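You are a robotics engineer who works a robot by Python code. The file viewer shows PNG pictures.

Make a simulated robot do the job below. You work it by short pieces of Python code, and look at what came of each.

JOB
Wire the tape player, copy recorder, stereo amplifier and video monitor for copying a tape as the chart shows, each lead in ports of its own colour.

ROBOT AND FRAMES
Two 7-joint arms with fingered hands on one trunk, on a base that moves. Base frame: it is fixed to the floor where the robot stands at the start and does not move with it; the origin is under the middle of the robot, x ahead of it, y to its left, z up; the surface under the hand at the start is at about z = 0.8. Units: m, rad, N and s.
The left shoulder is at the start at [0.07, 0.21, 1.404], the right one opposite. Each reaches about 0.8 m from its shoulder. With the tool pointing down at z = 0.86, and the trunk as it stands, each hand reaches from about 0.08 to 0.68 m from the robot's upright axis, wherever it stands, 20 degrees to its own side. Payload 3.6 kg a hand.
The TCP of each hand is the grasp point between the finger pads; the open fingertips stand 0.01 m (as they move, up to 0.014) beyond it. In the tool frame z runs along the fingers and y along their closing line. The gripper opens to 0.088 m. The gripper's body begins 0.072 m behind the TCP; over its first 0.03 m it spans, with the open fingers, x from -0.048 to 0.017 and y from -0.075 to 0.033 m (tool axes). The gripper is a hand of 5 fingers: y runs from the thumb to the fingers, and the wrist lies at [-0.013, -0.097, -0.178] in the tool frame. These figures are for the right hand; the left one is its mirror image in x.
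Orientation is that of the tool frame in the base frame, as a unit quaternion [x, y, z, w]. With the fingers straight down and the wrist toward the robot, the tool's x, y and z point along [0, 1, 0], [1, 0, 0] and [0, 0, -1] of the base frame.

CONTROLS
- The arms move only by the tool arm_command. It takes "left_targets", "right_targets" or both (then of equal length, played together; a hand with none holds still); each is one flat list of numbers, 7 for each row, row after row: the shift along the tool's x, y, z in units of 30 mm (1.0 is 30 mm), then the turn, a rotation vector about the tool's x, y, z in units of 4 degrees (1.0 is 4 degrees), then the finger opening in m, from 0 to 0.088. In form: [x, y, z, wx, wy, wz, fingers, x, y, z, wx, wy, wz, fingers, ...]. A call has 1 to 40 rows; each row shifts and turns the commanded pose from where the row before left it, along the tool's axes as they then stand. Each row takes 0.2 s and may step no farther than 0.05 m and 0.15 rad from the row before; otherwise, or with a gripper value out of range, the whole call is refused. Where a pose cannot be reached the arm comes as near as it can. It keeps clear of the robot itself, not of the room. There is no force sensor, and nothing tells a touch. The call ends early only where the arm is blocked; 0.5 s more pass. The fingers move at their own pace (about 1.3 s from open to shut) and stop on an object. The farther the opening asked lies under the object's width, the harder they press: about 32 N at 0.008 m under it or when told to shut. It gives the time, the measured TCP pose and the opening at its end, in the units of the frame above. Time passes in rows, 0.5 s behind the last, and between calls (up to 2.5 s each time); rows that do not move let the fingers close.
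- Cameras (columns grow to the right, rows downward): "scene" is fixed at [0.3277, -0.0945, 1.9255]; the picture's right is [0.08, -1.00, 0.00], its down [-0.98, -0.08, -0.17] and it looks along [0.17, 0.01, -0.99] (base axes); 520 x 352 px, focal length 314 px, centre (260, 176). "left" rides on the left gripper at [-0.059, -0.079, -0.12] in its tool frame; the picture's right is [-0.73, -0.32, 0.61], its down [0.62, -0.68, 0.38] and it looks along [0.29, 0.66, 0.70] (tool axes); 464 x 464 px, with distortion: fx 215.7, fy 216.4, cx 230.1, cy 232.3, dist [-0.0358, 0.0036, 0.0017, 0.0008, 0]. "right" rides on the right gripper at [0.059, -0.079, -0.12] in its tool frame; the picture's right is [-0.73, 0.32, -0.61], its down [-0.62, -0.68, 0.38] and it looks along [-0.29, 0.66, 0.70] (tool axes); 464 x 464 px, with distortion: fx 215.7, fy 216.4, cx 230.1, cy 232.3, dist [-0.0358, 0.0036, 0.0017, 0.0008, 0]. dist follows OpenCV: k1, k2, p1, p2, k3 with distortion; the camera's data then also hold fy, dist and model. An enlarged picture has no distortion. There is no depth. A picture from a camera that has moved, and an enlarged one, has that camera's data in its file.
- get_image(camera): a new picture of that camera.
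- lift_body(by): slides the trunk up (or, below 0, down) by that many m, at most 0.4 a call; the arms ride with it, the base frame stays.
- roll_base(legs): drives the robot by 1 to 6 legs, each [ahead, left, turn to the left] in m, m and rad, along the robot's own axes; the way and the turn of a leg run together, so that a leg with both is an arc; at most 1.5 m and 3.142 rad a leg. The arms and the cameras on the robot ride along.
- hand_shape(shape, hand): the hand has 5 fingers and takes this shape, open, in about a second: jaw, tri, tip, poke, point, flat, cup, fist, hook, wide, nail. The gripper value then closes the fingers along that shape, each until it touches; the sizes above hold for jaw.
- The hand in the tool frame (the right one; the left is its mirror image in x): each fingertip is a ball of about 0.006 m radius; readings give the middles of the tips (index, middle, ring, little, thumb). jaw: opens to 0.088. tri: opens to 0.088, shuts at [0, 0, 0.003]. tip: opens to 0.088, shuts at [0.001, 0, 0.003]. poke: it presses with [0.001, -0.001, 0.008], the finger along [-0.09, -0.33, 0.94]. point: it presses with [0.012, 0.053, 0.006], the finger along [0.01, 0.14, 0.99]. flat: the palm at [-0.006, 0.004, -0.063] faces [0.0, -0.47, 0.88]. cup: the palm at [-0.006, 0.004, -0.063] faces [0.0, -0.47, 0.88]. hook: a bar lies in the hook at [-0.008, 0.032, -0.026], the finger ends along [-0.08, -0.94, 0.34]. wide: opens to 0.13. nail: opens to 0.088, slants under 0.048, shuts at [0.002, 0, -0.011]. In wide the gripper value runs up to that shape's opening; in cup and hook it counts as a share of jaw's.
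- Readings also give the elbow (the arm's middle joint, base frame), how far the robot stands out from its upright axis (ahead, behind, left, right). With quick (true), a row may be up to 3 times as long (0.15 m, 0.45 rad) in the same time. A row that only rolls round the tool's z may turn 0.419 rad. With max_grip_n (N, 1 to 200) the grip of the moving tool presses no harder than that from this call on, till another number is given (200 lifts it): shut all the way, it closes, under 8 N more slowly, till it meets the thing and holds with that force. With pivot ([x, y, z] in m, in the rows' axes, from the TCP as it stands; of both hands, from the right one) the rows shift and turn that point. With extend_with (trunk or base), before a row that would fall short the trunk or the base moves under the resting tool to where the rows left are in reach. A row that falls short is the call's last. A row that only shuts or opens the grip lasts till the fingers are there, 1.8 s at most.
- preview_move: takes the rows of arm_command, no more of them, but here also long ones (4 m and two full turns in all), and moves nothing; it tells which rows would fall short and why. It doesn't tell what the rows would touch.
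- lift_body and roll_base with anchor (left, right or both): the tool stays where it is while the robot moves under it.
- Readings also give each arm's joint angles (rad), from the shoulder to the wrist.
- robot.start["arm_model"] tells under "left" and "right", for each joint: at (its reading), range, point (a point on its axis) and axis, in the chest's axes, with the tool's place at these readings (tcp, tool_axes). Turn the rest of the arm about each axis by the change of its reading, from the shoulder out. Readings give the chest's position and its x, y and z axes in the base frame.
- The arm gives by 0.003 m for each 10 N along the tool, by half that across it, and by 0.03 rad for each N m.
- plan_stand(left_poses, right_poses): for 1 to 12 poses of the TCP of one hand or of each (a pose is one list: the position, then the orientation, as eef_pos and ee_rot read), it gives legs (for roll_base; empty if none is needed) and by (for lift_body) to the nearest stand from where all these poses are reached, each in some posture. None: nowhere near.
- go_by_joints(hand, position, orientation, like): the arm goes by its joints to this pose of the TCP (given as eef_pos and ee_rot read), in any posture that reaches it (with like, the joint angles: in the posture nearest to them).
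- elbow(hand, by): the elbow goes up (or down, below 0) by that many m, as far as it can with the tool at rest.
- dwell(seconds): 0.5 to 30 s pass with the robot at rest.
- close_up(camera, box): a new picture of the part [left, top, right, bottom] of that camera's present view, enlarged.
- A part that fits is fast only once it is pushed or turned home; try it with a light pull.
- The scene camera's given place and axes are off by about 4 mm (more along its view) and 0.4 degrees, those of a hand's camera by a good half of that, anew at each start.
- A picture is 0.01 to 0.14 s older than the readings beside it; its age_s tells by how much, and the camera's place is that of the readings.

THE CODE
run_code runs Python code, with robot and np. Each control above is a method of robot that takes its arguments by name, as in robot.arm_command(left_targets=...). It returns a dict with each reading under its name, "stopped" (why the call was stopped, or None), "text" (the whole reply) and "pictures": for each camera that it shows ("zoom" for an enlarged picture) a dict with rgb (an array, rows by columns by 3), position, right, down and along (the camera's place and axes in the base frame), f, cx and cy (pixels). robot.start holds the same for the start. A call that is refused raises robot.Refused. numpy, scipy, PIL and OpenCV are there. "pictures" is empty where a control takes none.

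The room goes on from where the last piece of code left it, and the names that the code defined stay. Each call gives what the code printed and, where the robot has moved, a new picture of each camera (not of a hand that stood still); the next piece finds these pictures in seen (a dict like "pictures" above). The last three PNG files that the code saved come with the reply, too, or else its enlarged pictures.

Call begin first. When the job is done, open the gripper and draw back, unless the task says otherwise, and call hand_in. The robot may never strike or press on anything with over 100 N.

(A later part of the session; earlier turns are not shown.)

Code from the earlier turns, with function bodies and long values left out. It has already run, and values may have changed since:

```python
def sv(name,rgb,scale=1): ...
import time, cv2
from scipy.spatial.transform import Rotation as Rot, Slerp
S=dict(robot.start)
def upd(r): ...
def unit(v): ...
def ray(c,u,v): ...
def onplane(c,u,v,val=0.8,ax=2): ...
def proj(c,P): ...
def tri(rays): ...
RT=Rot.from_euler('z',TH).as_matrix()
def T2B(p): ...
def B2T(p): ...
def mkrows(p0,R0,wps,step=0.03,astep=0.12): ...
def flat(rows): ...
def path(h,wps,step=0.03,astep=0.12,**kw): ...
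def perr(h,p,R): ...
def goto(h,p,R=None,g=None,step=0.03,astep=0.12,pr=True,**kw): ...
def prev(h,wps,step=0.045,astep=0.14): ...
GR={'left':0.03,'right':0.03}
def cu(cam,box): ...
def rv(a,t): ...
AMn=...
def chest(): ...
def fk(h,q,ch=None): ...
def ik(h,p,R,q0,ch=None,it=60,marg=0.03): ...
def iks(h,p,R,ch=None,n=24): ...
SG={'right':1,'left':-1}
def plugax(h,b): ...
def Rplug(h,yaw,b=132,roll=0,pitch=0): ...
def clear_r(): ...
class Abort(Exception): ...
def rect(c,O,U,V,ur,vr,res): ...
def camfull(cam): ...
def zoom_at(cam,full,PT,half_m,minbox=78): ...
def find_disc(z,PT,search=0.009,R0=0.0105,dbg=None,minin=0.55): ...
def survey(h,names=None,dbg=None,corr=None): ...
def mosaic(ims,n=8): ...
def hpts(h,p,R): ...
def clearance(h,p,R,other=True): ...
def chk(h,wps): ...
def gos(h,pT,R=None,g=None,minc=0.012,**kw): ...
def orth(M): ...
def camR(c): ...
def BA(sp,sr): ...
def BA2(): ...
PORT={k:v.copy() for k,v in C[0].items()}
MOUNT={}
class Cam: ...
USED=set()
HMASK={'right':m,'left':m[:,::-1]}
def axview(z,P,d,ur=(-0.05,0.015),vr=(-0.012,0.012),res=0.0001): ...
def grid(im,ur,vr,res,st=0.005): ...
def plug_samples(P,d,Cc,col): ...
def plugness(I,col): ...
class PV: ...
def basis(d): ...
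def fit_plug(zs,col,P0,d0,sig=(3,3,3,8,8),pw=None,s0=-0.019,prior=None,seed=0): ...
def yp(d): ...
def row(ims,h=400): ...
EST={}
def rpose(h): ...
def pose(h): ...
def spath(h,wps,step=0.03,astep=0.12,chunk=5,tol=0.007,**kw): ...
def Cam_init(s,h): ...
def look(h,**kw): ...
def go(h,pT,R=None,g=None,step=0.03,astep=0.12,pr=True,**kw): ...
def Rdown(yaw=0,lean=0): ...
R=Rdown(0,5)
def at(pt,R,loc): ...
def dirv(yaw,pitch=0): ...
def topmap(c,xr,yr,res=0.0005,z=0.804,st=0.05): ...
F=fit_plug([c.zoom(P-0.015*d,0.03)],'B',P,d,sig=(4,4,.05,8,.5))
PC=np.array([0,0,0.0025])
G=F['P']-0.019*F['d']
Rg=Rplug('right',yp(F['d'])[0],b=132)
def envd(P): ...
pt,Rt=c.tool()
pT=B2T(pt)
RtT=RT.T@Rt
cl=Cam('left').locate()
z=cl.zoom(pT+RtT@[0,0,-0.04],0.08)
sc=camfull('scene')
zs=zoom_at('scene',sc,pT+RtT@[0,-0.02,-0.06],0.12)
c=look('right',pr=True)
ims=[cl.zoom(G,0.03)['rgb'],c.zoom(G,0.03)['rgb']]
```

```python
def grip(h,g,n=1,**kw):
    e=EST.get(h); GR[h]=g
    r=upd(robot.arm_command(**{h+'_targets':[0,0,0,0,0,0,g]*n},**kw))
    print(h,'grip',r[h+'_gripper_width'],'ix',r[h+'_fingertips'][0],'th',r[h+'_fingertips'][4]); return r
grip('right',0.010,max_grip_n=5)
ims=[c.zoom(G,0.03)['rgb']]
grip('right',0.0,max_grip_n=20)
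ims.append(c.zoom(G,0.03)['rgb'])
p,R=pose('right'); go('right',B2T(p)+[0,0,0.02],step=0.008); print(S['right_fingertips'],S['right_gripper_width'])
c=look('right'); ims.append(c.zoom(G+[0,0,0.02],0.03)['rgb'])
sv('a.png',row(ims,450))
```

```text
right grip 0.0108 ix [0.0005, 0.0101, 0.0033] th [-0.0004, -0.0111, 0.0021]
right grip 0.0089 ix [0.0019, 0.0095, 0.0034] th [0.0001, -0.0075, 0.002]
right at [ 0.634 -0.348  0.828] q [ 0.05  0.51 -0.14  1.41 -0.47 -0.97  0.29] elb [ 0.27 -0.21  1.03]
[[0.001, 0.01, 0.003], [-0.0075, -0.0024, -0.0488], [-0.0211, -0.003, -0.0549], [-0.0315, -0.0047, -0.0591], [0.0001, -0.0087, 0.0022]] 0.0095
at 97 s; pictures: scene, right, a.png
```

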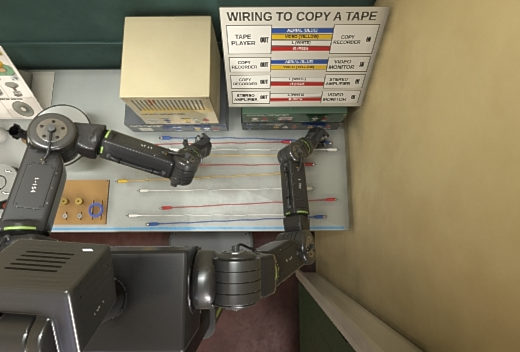

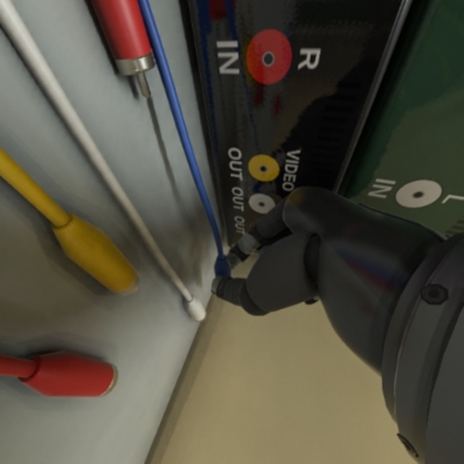

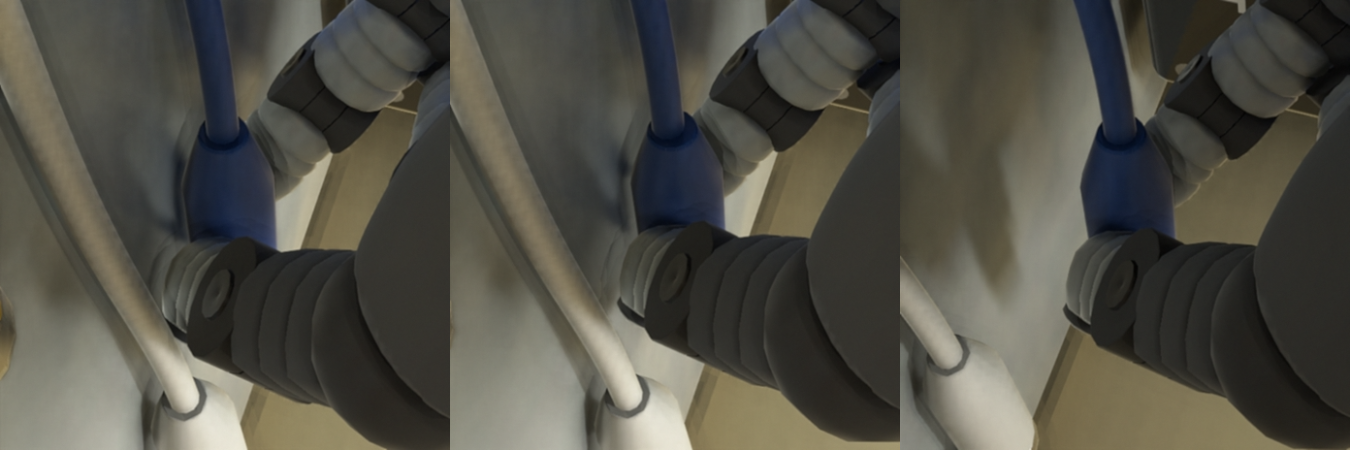

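```python
def other(h): return 'left' if h=='right' else 'right'
NRM={n:(dirv(0.18) if n[:3] in('rec','amp') else dirv(0.45)) for n in PORT}
def plugd(P):
    d=np.full(len(P),9.)
    for n in USED:
        a=PORT[n]; t=np.clip(a[0]-P[:,0],0,0.07); d=np.minimum(d,np.linalg.norm(P-(a-t[:,None]*np.array([1,0,0])),axis=1)-0.006)
    return d
def obs_pose(o,tgt,hp,want,dist=0.2,n=2500,seed=0,zmin=0.865):
    """pose for hand o whose camera sees tgt (table frame) along 'want'; hp: pose of the working hand"""
    h=other(o); Q,s=hpts(h,*hp); Q=np.vstack([Q,B2T(hp[0])]); s=np.r_[s,.025]; rg=np.random.default_rng(seed); out=[]; sg=SG[o]
    hm=cv2.dilate(np.ascontiguousarray(HMASK[o]),np.ones((51,51),'uint8')); hm[205:340,200:264]=1
    for i in range(n):
        yaw,roll,pit=sg*rg.uniform(-35,60),rg.uniform(-5,45),rg.uniform(-25,25); R=Rplug(o,yaw,roll=roll,pitch=pit)
        v=unit(unit(want)+0.16*rg.normal(size=3)); D=rg.uniform(dist-0.04,dist+0.12); cam=np.array(tgt)-D*v; p=T2B(cam)-R@MOUNT[o][0]
        q=(R@MOUNT[o][1]).T@T2B(v)
        if q[2]<0.6: continue
        u,w=230+212*q[0]/q[2],232+212*q[1]/q[2]
        if not(45<u<420 and 45<w<420) or hm[int(w),int(u)]: continue
        P,r=hpts(o,p,R); P=np.vstack([P,B2T(p)]); r=np.r_[r,.022]
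        if (P[:,2]-r).min()<zmin or min((d-r).min() for d in envd(P).values())<0.02 or (plugd(P)-r).min()<0.015: continue
        if (np.linalg.norm(P[:,None]-Q[None],axis=2)-r[:,None]-s[None]).min()<0.025: continue
        out.append((max(0,D-dist)/0.1+np.arccos(v@unit(want))/0.3+0.3*Rot.from_matrix(R@pose(o)[1].T).magnitude(),p,R,(yaw,roll,pit,D,u,w),v))
    out.sort(key=lambda t:t[0]); m=AMn[o]
    for c in out[:25]:
        q,ok=ik(o,c[1],c[2],S[o+'_joint angles'],marg=0.12)
        if ok: return c
    return None
def ins_pose(h,n,off,roll,b=132):
    R=Rplug(h,yp(NRM[n])[0],b=b,roll=roll); return T2B(at(PORT[n]-(0.019+0.009+off)*NRM[n],R,PC)),R
hp=ins_pose('right','recAi',0.012,25)
W=[(T2B([0.61,-0.31,0.88]),Rplug('right',-75,roll=8),0),(T2B([0.59,-0.18,0.88]),Rplug('right',-35,roll=18),0),(hp[0]+T2B([-0.02,0,0.01]),hp[1],0)]
print(chk('right',W))
spath('right',W,step=0.02); print(S['right_joint angles'],S['right_gripper_width'])
ob=obs_pose('left',PORT['recAi']-[0.015,0,0],hp,[0.4,-0.85,-0.35]); print(B2T(ob[1]),np.round(ob[3],2),ob[4]); print(chk('left',[(ob[1],ob[2])]),prev('left',[(ob[1],ob[2],0.03)]))
```

```text
(0.014237402011025867, 'right:ix2')
[0.246, 0.929, -0.916, 1.89, 0.38, -0.62, -0.977] 0.0082
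[0.5884 0.0298 0.939 ] [-46.99   4.64 -14.92   0.3  317.17 278.52] [ 0.3954 -0.8496 -0.3491]
(0.043093523319869306, 'other hand') every row is in reach
left fingertips at the last pose, as now bent (base frame): [[0.572, 0.06, 0.936], [0.561, 0.098, 0.965], [0.562, 0.1, 0.98], [0.562, 0.1, 0.991], [0.6, 0.093, 0.94]]
at 101 s; pictures: scene, right
```

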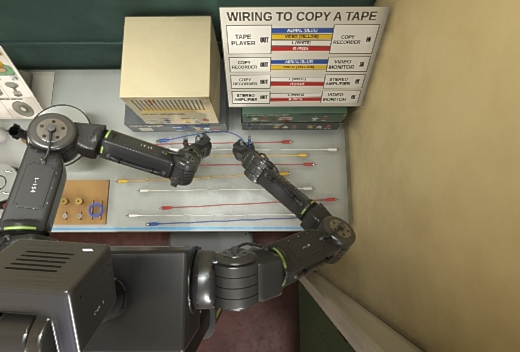

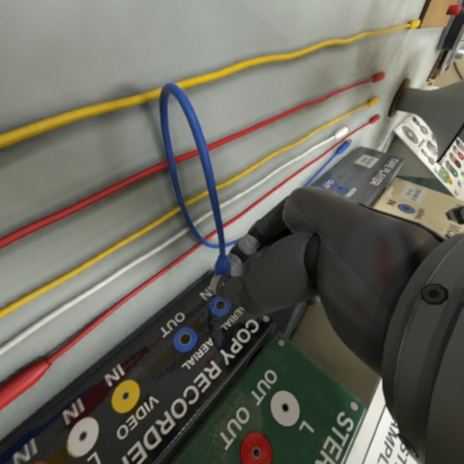

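```python
gos('left',B2T(ob[1]),ob[2])
def inhand_guess(h,b=132):
    p,R=pose(h); d=B2T(R@plugax(h,b)[0]); return B2T(p+R@PC)+0.019*d,d
cr=look('right',pr=True); cl=look('left',pr=True)
P,d=inhand_guess('right'); zs=[cl.zoom(P-0.012*d,0.032),cr.zoom(P-0.02*d,0.028)]
F=fit_plug(zs,'B',P,d,sig=(3,2,2,8,12)); print(F['P'],yp(F['d']),F['inl'],F['x'].round(1),F['sd'].round(2)); print(S['right_fingertips'],S['right_gripper_width'])
sv('a.png',row(F['ims'],600))
```

```text
left at [0.589 0.031 0.94 ] q [ 1.18  0.42 -1.93  1.7  -0.1   0.02 -0.15] elb [0.48 0.46 1.17]
right located by ['ampRo', 'ampLo', 'recAo', 'recVi', 'recAi'] shift mm [-0.56 -0.65 -0.77] res 0.2
left located by ['monR', 'tapR', 'recAi', 'ampLo', 'recAo'] shift mm [-0.92 -0.65 -0.36] res 0.6
[ 0.6429 -0.0773  0.8489] [-0.9 -1.7] [39, 34] [ 0.8 -0.8 -1.  -1.4 -2. ] [0.09 0.11 0.1  0.43 0.28]
[[0.0008, 0.0082, 0.0036], [-0.0075, -0.0024, -0.0488], [-0.0216, -0.0039, -0.0557], [-0.0306, -0.0047, -0.0598], [0.0019, -0.0088, 0.0019]] 0.0093
at 103 s; pictures: scene, left, a.png
```

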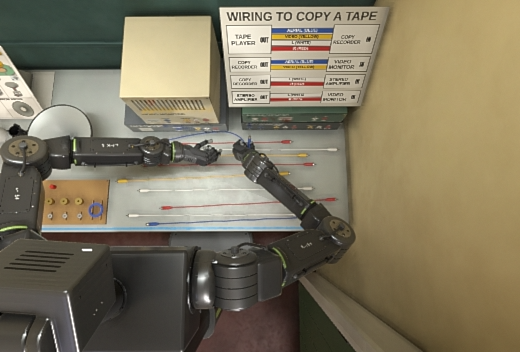

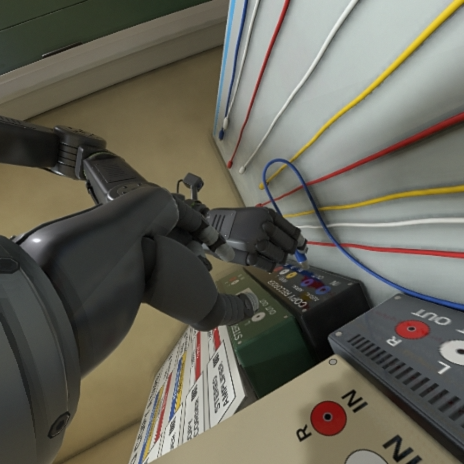

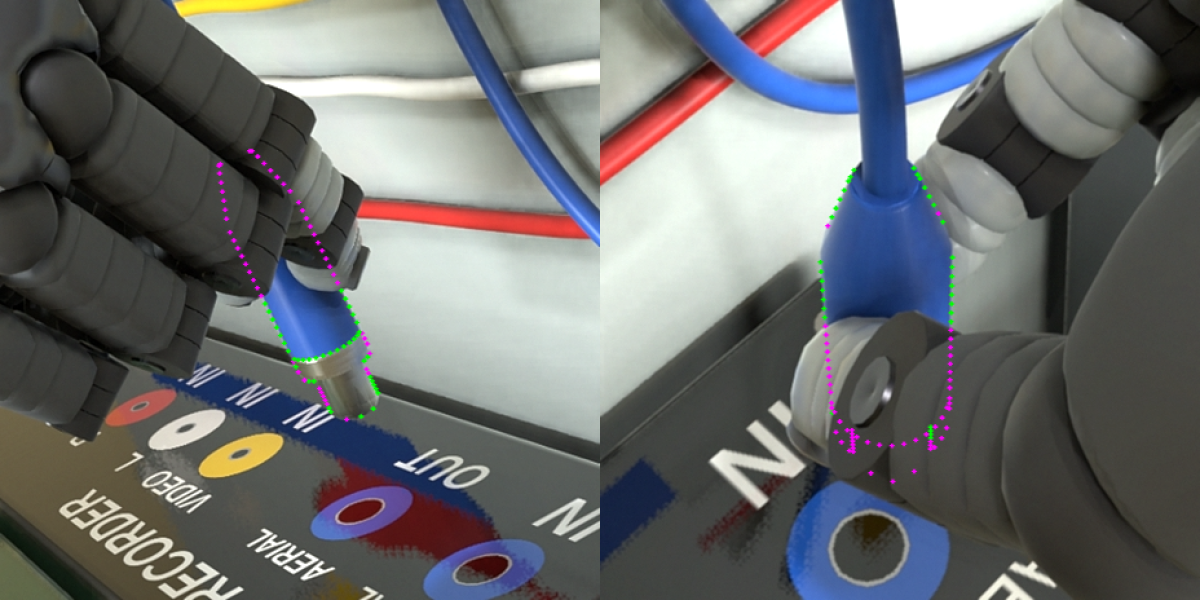

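```python
_ps=plug_samples
def samp_s(col):
    X,_,_,K=_ps(np.zeros(3),np.array([1.,0,0]),np.array([0,0,1.]),col); return X[0,:,0]
SS=samp_s('B')
_sc=PV.sc
def sc2(s,x,n,K,dl,coarse,sat=0.35):
    lo,hi=s.z.get('srange',(-1,1)); return _sc(s,x,n,K,dl,coarse,sat)*((SS>=lo)&(SS<=hi))
PV.sc=sc2
HELD={}
def measure(h,col,first=False,obs=None,relook=False,pr=True,b=132):
    global F
    o=other(h); c=look(h,maxn=4)
    if obs is None: obs=look(o,maxn=4)
    p,R=c.tool()
    if first: P,d=inhand_guess(h,b); sig=(3,2,2,8,12)
    else: P=B2T(p+R@HELD[h][0]); d=B2T(R@HELD[h][1]); sig=(2,1.2,1.2,3,5)
    z1=obs.zoom(P-0.008*d,0.026); z2=c.zoom(P-0.022*d,0.024)
    n=MEAS.get('port'); hi=1 if n is None else (PORT[n]-P)@NRM[n]-0.0008
    z1['srange']=(-0.0175,max(hi,-0.0005)); z2['srange']=(-1,-0.0195)
    F=fit_plug([z1,z2],col,P,d,sig=sig); HELD[h]=(R.T@(T2B(F['P'])-p),R.T@T2B(F['d']))
    s=''
    if n:
        tip=F['P']+0.009*F['d']; e=tip-PORT[n]; s='tip gap %.1f  lat y %.2f z %.2f | collar gap %.1f'%(-e@NRM[n]*1000,(e-NRM[n]*(e@NRM[n]))[1]*1000,e[2]*1000,(PORT[n]-F['P'])@NRM[n]*1000); F['lat']=np.linalg.norm(e-NRM[n]*(e@NRM[n])); F['gap']=(PORT[n]-F['P'])@NRM[n]
    if pr: print(s,'yp',yp(F['d']),'inl',F['inl'],'dx',F['x'].round(1),'hold',((HELD[h][0]-PC)@HELD[h][1]*1000).round(1),'w',S[h+'_gripper_width'],'n',c.n,obs.n)
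    return obs
MEAS={}
def aligned(h,n,gap,rot=True):
    """tool pose that puts the collar at gap before the port"""
    p,R=pose(h); Pl,dl=HELD[h]; d=R@dl; N=T2B(NRM[n])
    if rot: ax=np.cross(d,N); R=Rot.from_rotvec(ax/max(np.linalg.norm(ax),1e-9)*np.arccos(np.clip(d@N,-1,1))).as_matrix()@R
    tip=T2B(PORT[n])-(gap-0.009)*N
    return tip-R@(Pl+0.009*dl),R
MEAS['port']='recAi'
ob_=measure('right','B',first=True,obs=cl)
p,R=aligned('right','recAi',0.013); print(chk('right',[(p,R)])); go('right',B2T(p),R,step=0.008)
measure('right','B',obs=ob_)
sv('a.png',row(F['ims'],500))
```

```text
tip gap 34.0  lat y -1.50 z 7.58 | collar gap 43.0 yp [-1.4 -1.9] inl [37, 26] dx [ 0.7 -0.9 -1.1 -1.9 -2.2] hold 19.8 w 0.0093 n 4 5
(0.03861738495331036, 'table:ix1')
right at [ 0.651 -0.075  0.843] q [ 0.32  0.88 -0.96  1.77  0.43 -0.55 -1.06] elb [ 0.31 -0.29  1.1 ]
tip gap 5.4  lat y 0.16 z -0.79 | collar gap 14.4 yp [ 0.7 -1. ] inl [42, 25] dx [-0.3 -0.   0.1  0.7 -0.9] hold 19.5 w 0.0094 n 4 5
at 105 s; pictures: scene, right, a.png
```

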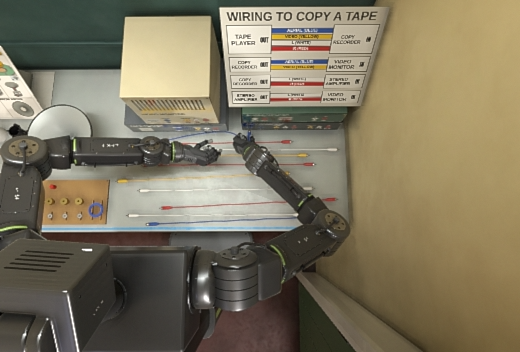

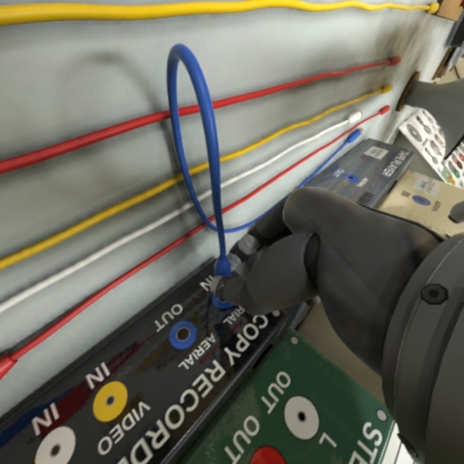

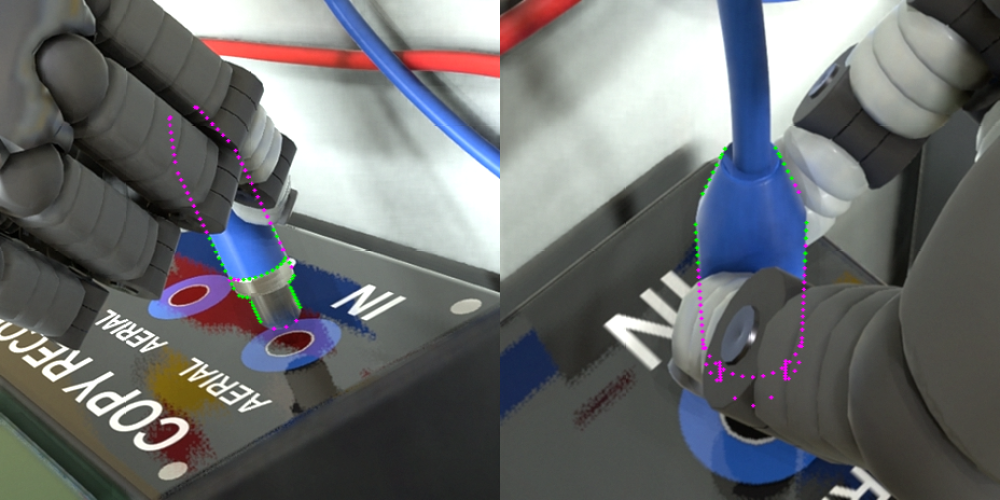

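```python
ims=[]
for gap in(0.0105,0.005,0.001):
    p,R=aligned('right','recAi',gap,rot=False); go('right',B2T(p),R,step=0.002,pr=False)
    measure('right','B',obs=ob_); ims.append(F['ims'][0]); print(S['right_fingertips'][0],S['right_fingertips'][4])
    if F['lat']>0.0012: break
sv('a.png',row(ims,450))
```

```text
tip gap 0.8  lat y 0.89 z 0.51 | collar gap 9.8 yp [ 2.8 -1.5] inl [38, 25] dx [ 0.4  0.3  0.7  2.  -0.5] hold 19.9 w 0.0103 n 4 5
[0.0008, 0.0082, 0.0036] [-0.0008, -0.0084, 0.0017]
tip gap -2.4  lat y 0.45 z -0.44 | collar gap 6.6 yp [ 2.3 -2.2] inl [34, 26] dx [-0.5  0.4 -0.5 -0.6 -0.7] hold 19.4 w 0.0102 n 4 5
[0.0018, 0.0092, 0.0025] [0.0004, -0.0075, 0.001]
tip gap -3.4  lat y 0.64 z -0.87 | collar gap 5.6 yp [ 1.5 -1.5] inl [29, 24] dx [-0.9  0.3 -0.8 -0.6  0.9] hold 18.4 w 0.0093 n 4 5
[0.0018, 0.0092, 0.0025] [0.0009, -0.0077, 0.0012]
at 108 s; pictures: scene, right, a.png
```

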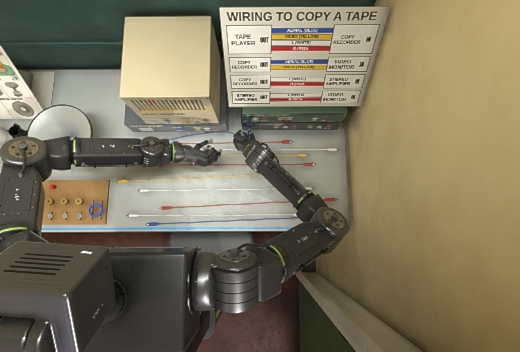

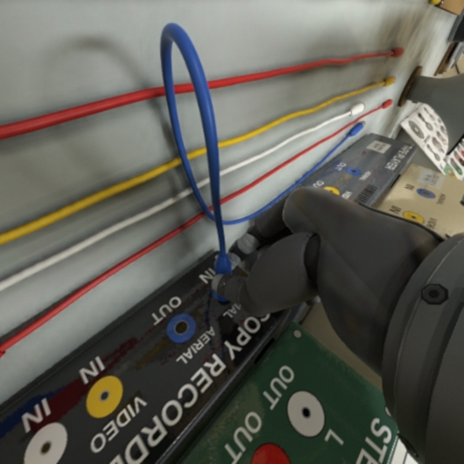

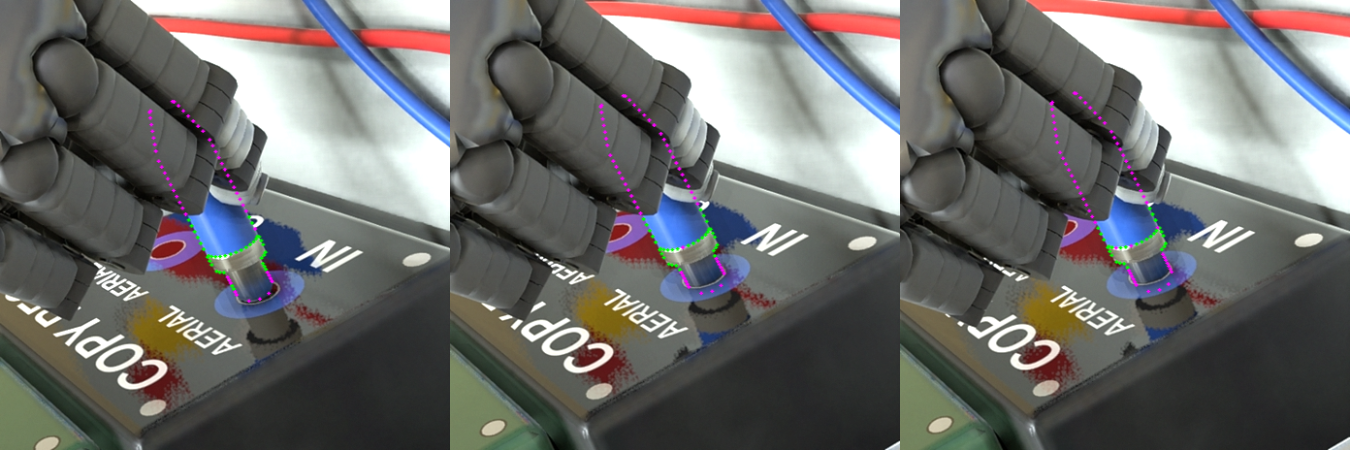

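```python
def nudge(h,dT,wT=(0,0,0),about=None,step=0.002,g=None,**kw):
    """shift the commanded pose by dT (table frame, m) and turn by wT (deg) about a point"""
    p,R=pose(h); W=Rot.from_rotvec(T2B(np.radians(wT))).as_matrix(); c=p if about is None else T2B(about)
    rows=mkrows(p,R,[(c+W@(p-c)+T2B(dT),W@R,GR[h] if g is None else g)],step,0.03); EST.pop(h,None)
    if g is not None: GR[h]=g
    return upd(robot.arm_command(**{h+'_targets':flat(rows)},**kw))
def wiggle(h,about,amp=2.0,fwd=(0,0,0),n=8):
    p,R=pose(h); c=T2B(about); W=[]
    for k in range(1,n+2):
        a=2*np.pi*k/n; w=np.radians(amp)*np.array([0,np.cos(a),np.sin(a)])*(k<=n); M=Rot.from_rotvec(T2B(w)).as_matrix(); W.append((c+M@(p-c)+T2B(fwd)*k/(n+1),M@R,GR[h]))
    EST.pop(h,None); return upd(robot.arm_command(**{h+'_targets':flat(mkrows(p,R,W,0.02,0.1))}))
ims=[]; p0=B2T(pose('right')[0]); print(p0)
grip('right',0.0,max_grip_n=32)
measure('right','B',obs=ob_); ims.append(F['ims'][0]); print(B2T(pose('right')[0])-p0)
wiggle('right',PORT['recAi'],2.0)
measure('right','B',obs=ob_); ims.append(F['ims'][0]); print(B2T(pose('right')[0])-p0)
sv('a.png',row(ims+[ob_.zoom(PORT['recAi']+[-0.02,0,0.03],0.06)['rgb']],450))
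```

```text
[ 0.66   -0.0757  0.8439]
right grip 0.009 ix [0.0014, 0.01, 0.003] th [0.0012, -0.0071, 0.0008]
tip gap -3.5  lat y 0.58 z -0.70 | collar gap 5.5 yp [ 0.4 -0.9] inl [28, 24] dx [-0.5  0.5 -0.2 -1.3  0.5] hold 17.9 w 0.009 n 4 5
[0.0006 0.     0.    ]
tip gap -3.7  lat y 0.61 z -0.73 | collar gap 5.3 yp [-1.7  0.2] inl [29, 21] dx [-0.7  0.8 -0.1 -2.   1.2] hold 17.1 w 0.01 n 4 5
[ 0.0015  0.0003 -0.0005]
at 111 s; pictures: scene, a.png
```

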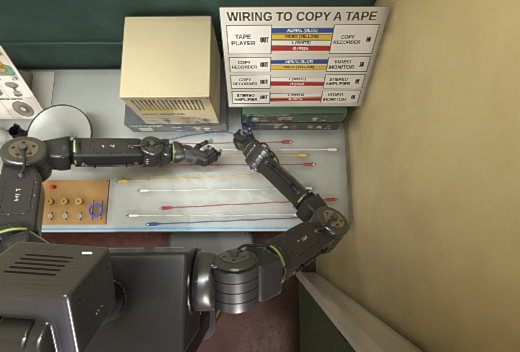

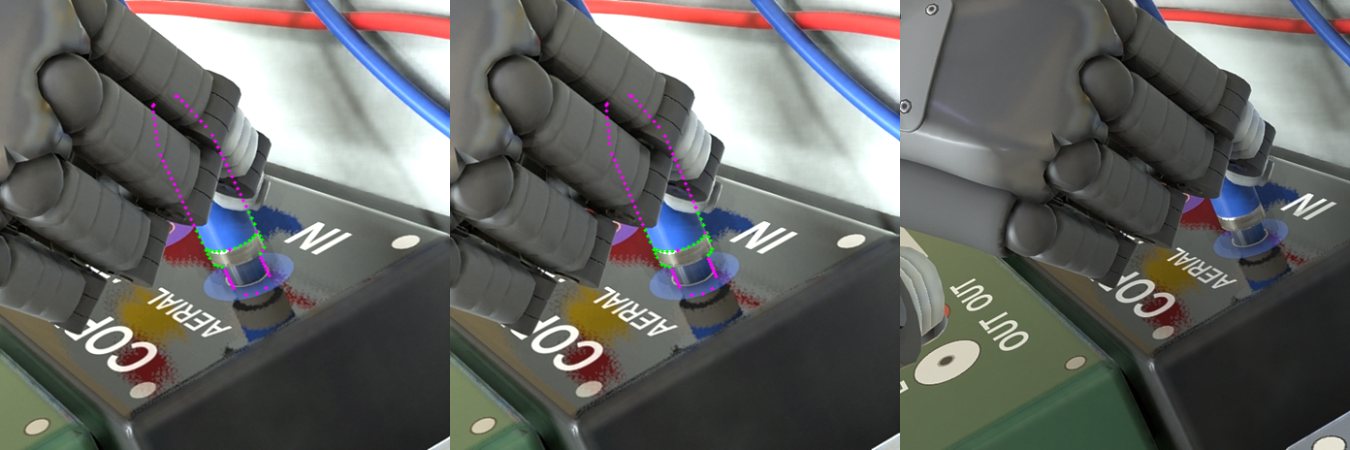

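```python
def circ(z,P,N,r,im,scale,col=(0,255,0),n=40):
    a,b=basis(N)
    for t in np.linspace(0,2*np.pi,n,endpoint=False):
        u=(proj(z,T2B(P+r*(np.cos(t)*a+np.sin(t)*b)))+0.5)*scale-0.5; cv2.circle(im,(int(u[0]*8),int(u[1]*8)),8,col,-1,cv2.LINE_AA,3)
def bigz(c,P,half,size=700):
    z=c.zoom(P,half,minbox=10); return z,cv2.resize(z['rgb'],(size,size),interpolation=cv2.INTER_CUBIC),size/z['rgb'].shape[0]
z,im,s=bigz(ob_,PORT['recAi']-[0.004,0,0],0.018); im2=im.copy()
circ(z,PORT['recAi'],NRM['recAi'],0.0101,im2,s);circ(z,PORT['recAi'],NRM['recAi'],0.0045,im2,s)
circ(z,PORT['recAi']-0.0053*NRM['recAi'],NRM['recAi'],0.006,im2,s,(255,0,0))
sv('a.png',np.hstack([im,im2]))
```

```text
at 111 s; pictures: a.png
```

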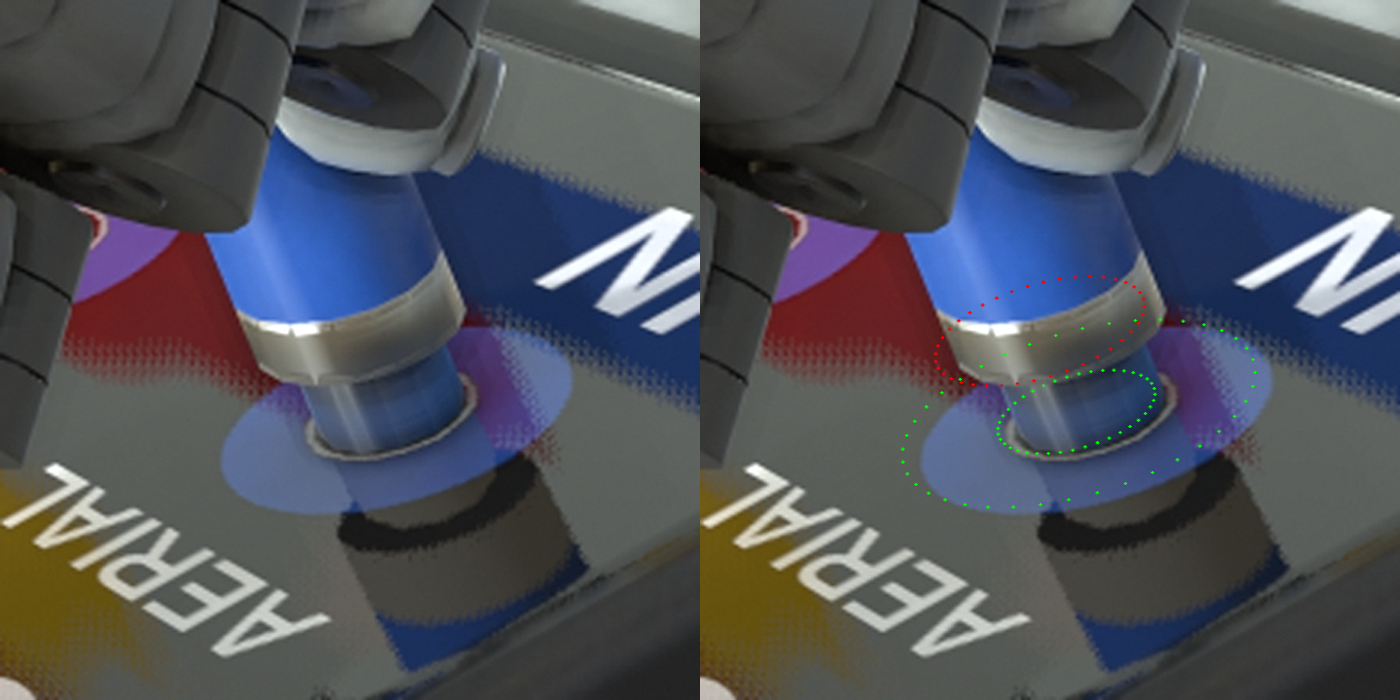

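```python
ims=[]
measure('right','B'); p0=B2T(pose('right')[0]); print(p0)
nudge('right',0.004*NRM['recAi'],step=0.004)
o=measure('right','B'); ims.append(F['ims'][0]); print(B2T(pose('right')[0])-p0, S['right_fingertips'][0],S['right_fingertips'][4])
ims.append(bigz(o,PORT['recAi']-[0.004,0,0],0.018)[1])
sv('a.png',row(ims,450))
```

```text
tip gap -3.2  lat y 0.05 z -0.10 | collar gap 5.8 yp [-2.   0.6] inl [27, 22] dx [-0.5 -0.4  0.5 -0.3  0.3] hold 16.6 w 0.01 n 4 4
[ 0.6616 -0.0754  0.8434]
tip gap -3.2  lat y -0.07 z -0.11 | collar gap 5.8 yp [-2.2  0.4] inl [27, 22] dx [-0.6  0.1 -0.3 -0.3 -0.2] hold 16.0 w 0.0099 n 4 4
[ 0.0006 -0.0001  0.0004] [0.0009, 0.0117, 0.003] [0.0017, -0.0064, 0.0012]
at 111 s; pictures: scene, a.png
```

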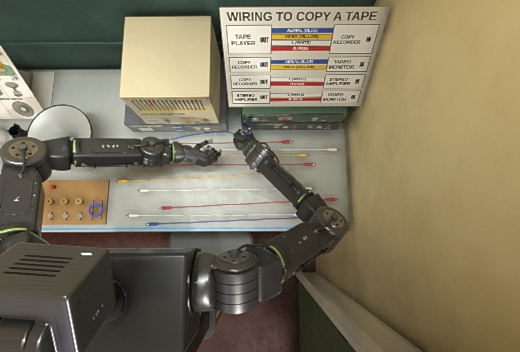

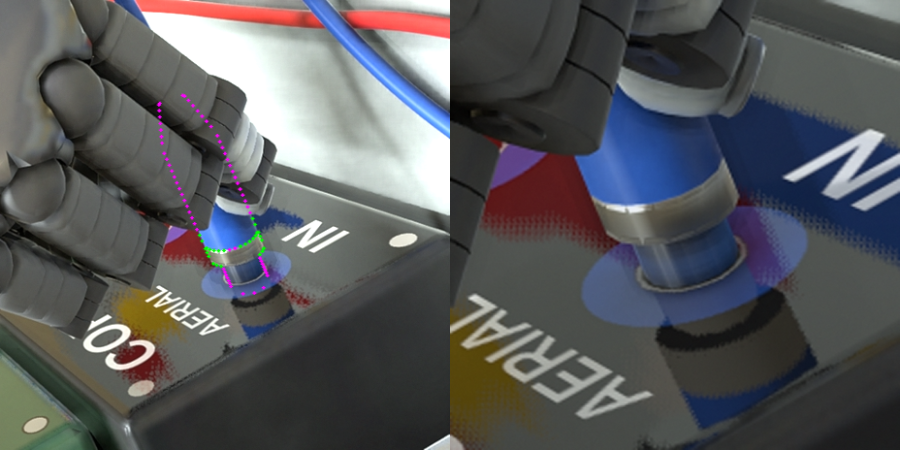

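```python
for k in range(5):
    nudge('right',-0.002*NRM['recAi'],step=0.002)
    o=measure('right','B'); print('   cmd',-2*(k+1),'tool',((B2T(pose('right')[0])-p0)*1000).round(1),'chest',B2T(S['chest position']))
sv('a.png',row([F['ims'][0],bigz(o,PORT['recAi']-[0.004,0,0],0.018)[1]],450))
```

```text
tip gap -3.3  lat y -0.04 z -0.07 | collar gap 5.7 yp [-2.4  0.9] inl [27, 23] dx [-0.1  0.2 -0.2 -0.1  0.5] hold 15.9 w 0.0105 n 4 4
   cmd -2 tool [ 0.8 -0.1  0.3] chest [0.1535 0.1439 1.2975]
tip gap -3.4  lat y -0.06 z -0.12 | collar gap 5.6 yp [-2.3  0.5] inl [26, 23] dx [ 0.3  0.2  0.   0.  -0.4] hold 16.2 w 0.0106 n 4 4
   cmd -4 tool [ 0.5 -0.4  0.4] chest [0.1531 0.1428 1.2968]
tip gap -3.3  lat y 0.04 z -0.07 | collar gap 5.7 yp [-1.9  0.5] inl [29, 24] dx [ 0.9  0.2  0.3  0.4 -0.1] hold 17.1 w 0.0105 n 4 4
   cmd -6 tool [-0.4 -0.7  0.2] chest [0.1548 0.1426 1.2972]
tip gap -3.3  lat y 0.04 z -0.05 | collar gap 5.7 yp [-1.9  0.4] inl [28, 23] dx [ 0.1 -0.   0.  -0.  -0.2] hold 17.2 w 0.0105 n 4 4
   cmd -8 tool [-0.5 -0.6  0.2] chest [0.1551 0.1424 1.2972]
tip gap -3.4  lat y -0.06 z -0.30 | collar gap 5.6 yp [ 2.2 -2.9] inl [33, 27] dx [ 1.3 -2.5  1.2  4.1 -3.3] hold 18.4 w 0.01 n 4 4
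   cmd -10 tool [-1.6 -0.2  0.4] chest [0.1573 0.143  1.2978]
at 115 s; pictures: scene, a.png
```

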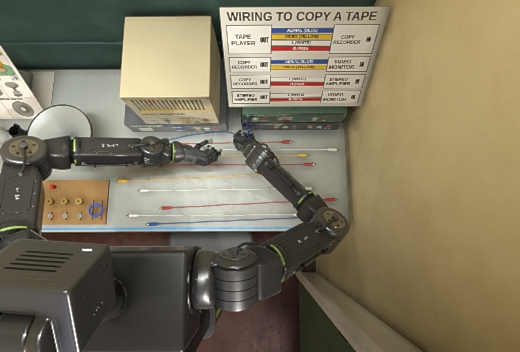

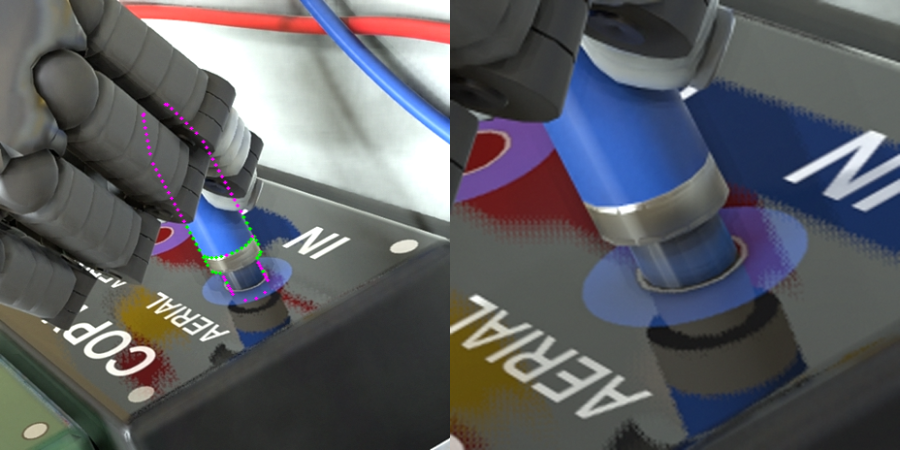

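```python
for k in range(5,7):
    nudge('right',-0.002*NRM['recAi'],step=0.002)
    o=measure('right','B'); print('   cmd',-2*(k+1),'tool',((B2T(pose('right')[0])-p0)*1000).round(1),'chest',B2T(S['chest position']),S['right_fingertips'][0],S['right_fingertips'][4])
    if F['gap']>0.007: break
sv('a.png',row([F['ims'][0],bigz(o,PORT['recAi']-[0.004,0,0],0.018)[1]],450))
```

```text
tip gap -3.1  lat y 0.35 z -0.15 | collar gap 5.9 yp [ 3.8 -3.1] inl [34, 25] dx [ 0.9  0.5  0.1  1.6 -0.3] hold 19.3 w 0.009 n 4 4
   cmd -12 tool [-2.8 -1.1  0.6] chest [0.1571 0.1437 1.2964] [0.0007, 0.0088, 0.0034] [-0.0007, -0.0075, 0.0016]
tip gap 1.8  lat y 3.46 z -5.96 | collar gap 10.4 yp [ 12.6 -13. ] inl [38, 20] dx [ -1.4  -1.1  -1.1   8.8 -10. ] hold 17.9 w 0.0086 n 4 4
   cmd -14 tool [-5.  -1.   0.6] chest [0.1568 0.1432 1.2982] [0.0055, 0.0078, 0.0031] [-0.0017, -0.0087, 0.0022]
at 118 s; pictures: scene, a.png
```

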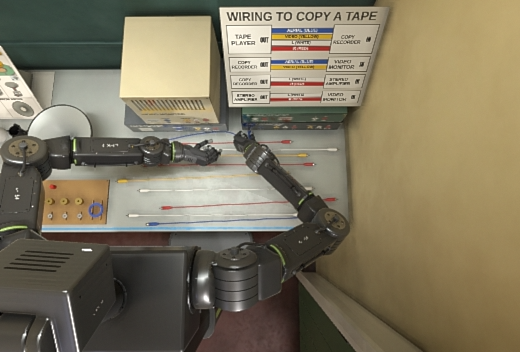

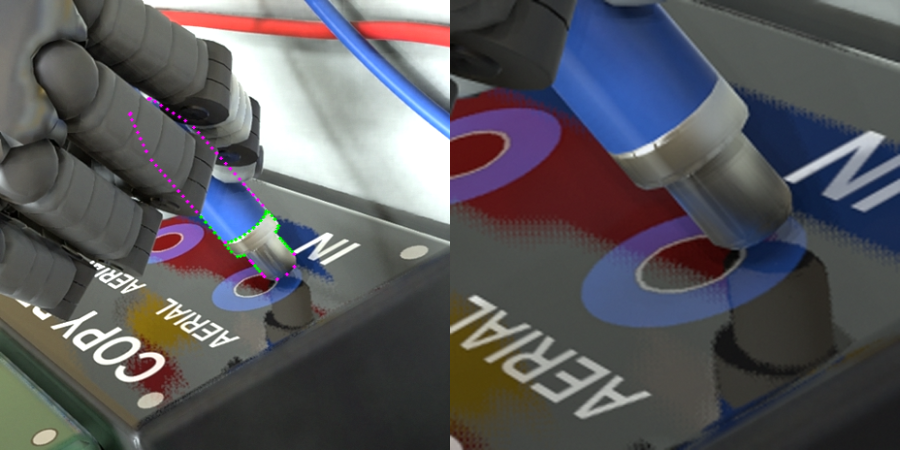

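```python
nudge('right',-0.008*NRM['recAi'],step=0.004)
def measure2(h,col,**kw):
    o=measure(h,col,pr=False,**kw); return measure(h,col,obs=o)
o=measure2('right','B'); print(S['right_fingertips'][0],S['right_fingertips'][4]); ims=[F['ims'][0]]
for f in (14,6,14):
    grip('right',0.0,n=2,max_grip_n=f); o=measure2('right','B')
sv('a.png',row(ims+F['ims'],450))
```

```text
tip gap 9.8  lat y -6.00 z -2.41 | collar gap 18.7 yp [-6.2 -4.5] inl [38, 25] dx [-0.1 -0.1 -0.  -0.1  0.1] hold 17.7 w 0.0094 n 4 4
[0.0018, 0.0079, 0.0024] [0.004, -0.0101, 0.0027]
right grip 0.01 ix [0.0012, 0.0087, 0.003] th [0.0008, -0.0105, 0.0014]
tip gap 8.5  lat y -3.19 z -2.00 | collar gap 17.5 yp [-1.4 -5.2] inl [42, 27] dx [ 0.1  0.  -0.  -0.   0. ] hold 18.7 w 0.01 n 4 4
right grip 0.0095 ix [0.0013, 0.0098, 0.0024] th [-0.0002, -0.0106, 0.0023]
tip gap 8.0  lat y -2.01 z -2.34 | collar gap 16.9 yp [ 0.1 -6. ] inl [43, 27] dx [ 0.   0.   0.   0.1 -0. ] hold 19.3 w 0.0095 n 4 4
right grip 0.0098 ix [0.0013, 0.0098, 0.0024] th [-0.0002, -0.0106, 0.0023]
tip gap 8.3  lat y -1.65 z -2.14 | collar gap 17.2 yp [ 0.6 -6.2] inl [44, 27] dx [0. 0. 0. 0. 0.] hold 19.0 w 0.0098 n 4 4
at 122 s; pictures: scene, right, a.png
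```

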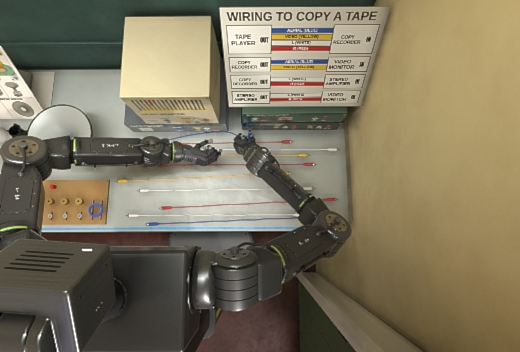

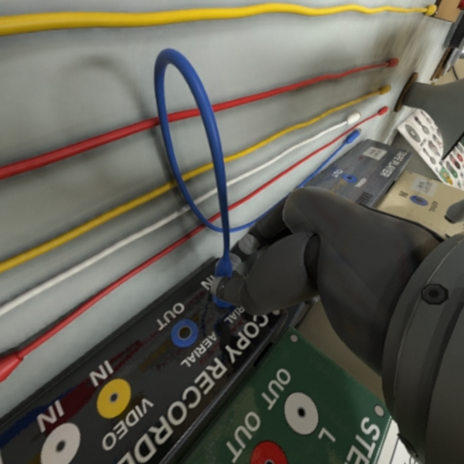

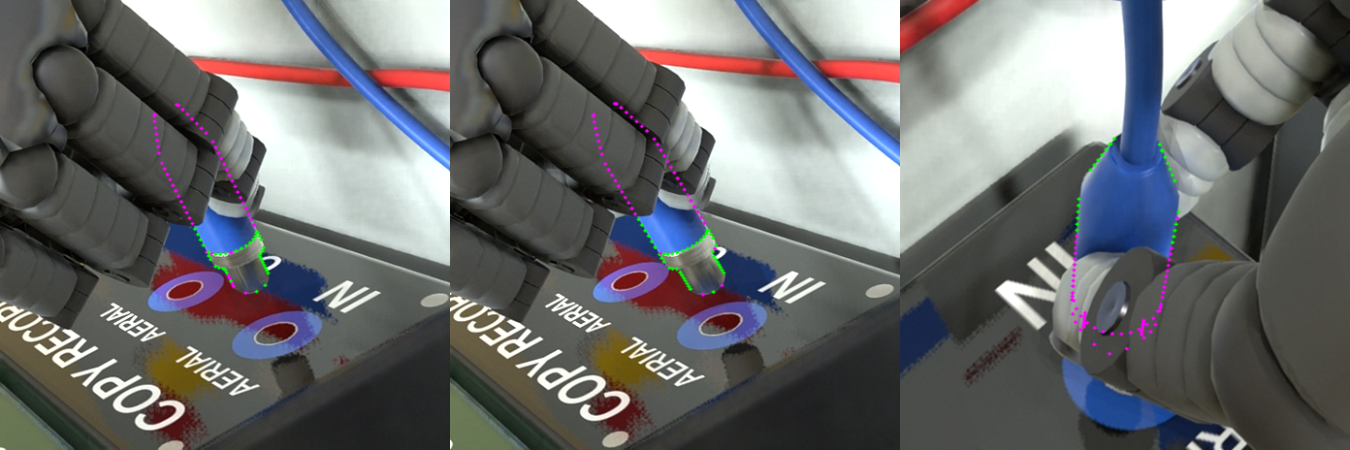

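```python
n='recAi'; h='right'; ims=[]
grip(h,0.0,max_grip_n=20)
for gap,rot in((0.0125,True),(0.0105,False),(0.0065,False)):
    p,R=aligned(h,n,gap,rot=rot); go(h,B2T(p),R,step=0.003,pr=False); o=measure(h,'B')
if F['lat']<0.001 and F['gap']<0.008:
    tot=0
    for st in(0.010,0.004,0.004):
        nudge(h,st*NRM[n],step=0.004); tot+=st
        o=measure(h,'B'); print('  over',tot,'chest',B2T(S['chest position']),S['right_fingertips'][0],S['right_fingertips'][4]); ims.append(bigz(o,PORT[n]-[0.008,0,0],0.022)[1])
        if F['gap']<0.001 or (HELD[h][0]-PC)@HELD[h][1]<0.013: break
sv('a.png',row(ims+[F['ims'][1]],400))
```

```text
right grip 0.0079 ix [0.0013, 0.0098, 0.0024] th [-0.0007, -0.0083, 0.0025]
tip gap 4.0  lat y -0.02 z -1.27 | collar gap 13.0 yp [-1.1 -0.9] inl [42, 24] dx [ 0.1  0.1 -0.4 -1.2 -0.7] hold 19.1 w 0.0076 n 4 4
tip gap 1.0  lat y 0.48 z 0.31 | collar gap 10.0 yp [-0.9 -0.5] inl [37, 23] dx [-0.1 -0.   0.   0.2  0.1] hold 19.0 w 0.0076 n 4 4
tip gap -1.0  lat y 0.21 z 0.01 | collar gap 8.0 yp [ 0.5 -0.2] inl [33, 23] dx [-0.2  0.1 -0.1  1.2  0.5] hold 18.7 w 0.0078 n 4 4
tip gap -4.6  lat y 0.35 z -0.06 | collar gap 4.4 yp [ 0.5 -0.4] inl [27, 24] dx [-2.4 -0.1  0.2  0.1  0. ] hold 16.3 w 0.0079 n 4 3
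  over 0.01 chest [0.1547 0.1423 1.2969] [0.0015, 0.0086, 0.0036] [0.0003, -0.0081, 0.002]
tip gap -4.7  lat y 0.43 z -0.00 | collar gap 4.3 yp [ 0.4 -0.3] inl [24, 27] dx [-1.5 -0.2 -0.3 -0.1  0.2] hold 14.8 w 0.0079 n 4 4
  over 0.014 chest [0.1531 0.143  1.2965] [0.0015, 0.0086, 0.0036] [0.0008, -0.0077, 0.0013]
tip gap -6.6  lat y -0.88 z 1.06 | collar gap 2.4 yp [-2.8  4. ] inl [2, 26] dx [-4.1 -1.1 -3.5 -3.3  3.9] hold 10.5 w 0.0082 n 4 3
  over 0.018000000000000002 chest [0.1529 0.144  1.2973] [0.0012, 0.0067, 0.0021] [0.0044, -0.0081, 0.0027]
at 128 s; pictures: scene, right, a.png
```

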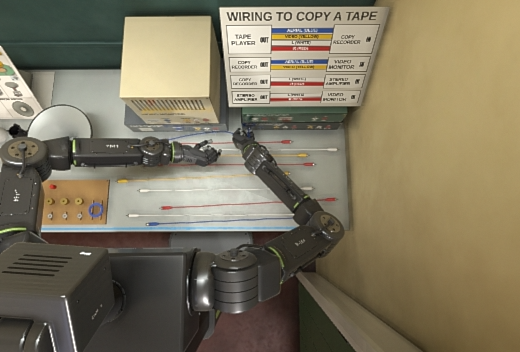

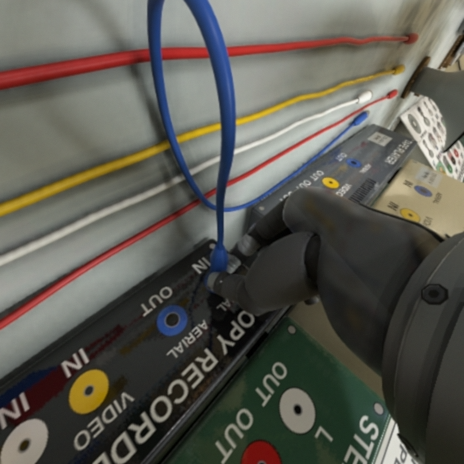

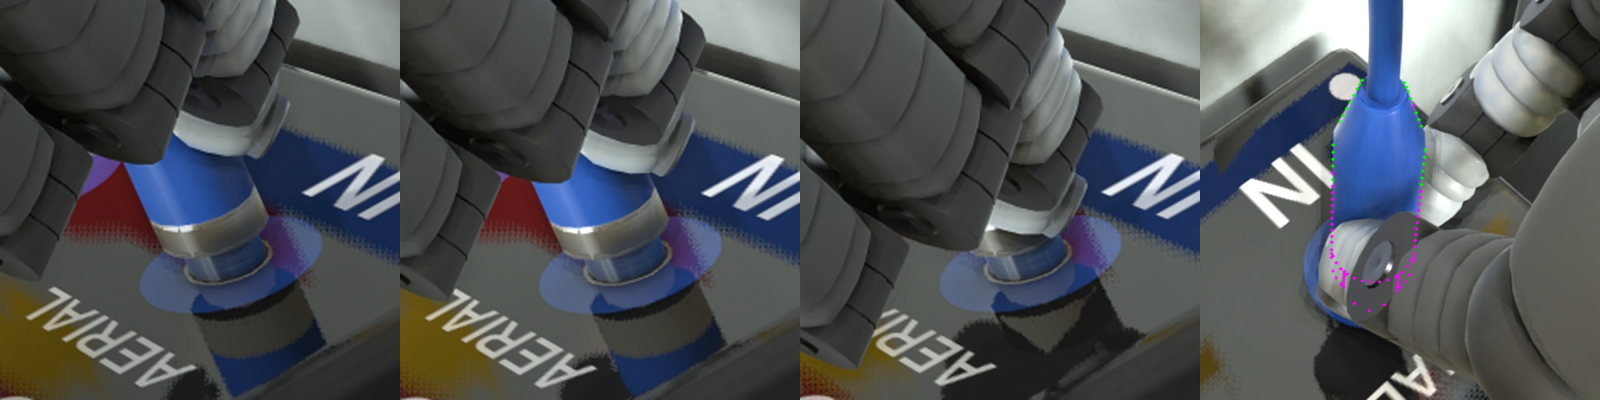

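```python
p0=B2T(look(h).tool()[0])
nudge(h,-0.007*NRM[n],step=0.004); print((B2T(look(h).tool()[0])-p0)*1000)
grip(h,0.016); print((B2T(look(h).tool()[0])-p0)*1000)
nudge(h,-0.022*NRM[n],step=0.004)
def measure_in(n,col,cams,sr=None,pr=True):
    global F
    P=PORT[n]-0.003*NRM[n]; zs=[]
    for i,c in enumerate(cams):
        z=c.zoom(P-0.015*NRM[n],0.028); z['srange']=(-1,0.0) if sr is None else sr[i]; zs.append(z)
    F=fit_plug(zs,col,P,NRM[n],sig=(3,0.25,0.25,4,4),s0=0.004); F['gap']=(PORT[n]-F['P'])@NRM[n]
    if pr: print(n,'collar gap %.1f'%(F['gap']*1000),'yp',yp(F['d']),'inl',F['inl'],'dx',F['x'].round(1))
    return F
c=look(h); o=look('left'); measure_in(n,'B',[o,c])
sv('a.png',row(F['ims'],500))
```

```text
[-1.4135 -0.4989 -0.1618]
right grip 0.0168 ix [0.0009, 0.0118, 0.0029] th [0.0018, -0.0118, 0.002]
[-0.9537 -1.7663 -2.4821]
recAi collar gap 4.2 yp [0.4 1.6] inl [41, 35] dx [-1.2  0.3  0.   0.2  1.6]
at 132 s; pictures: scene, right, a.png
```

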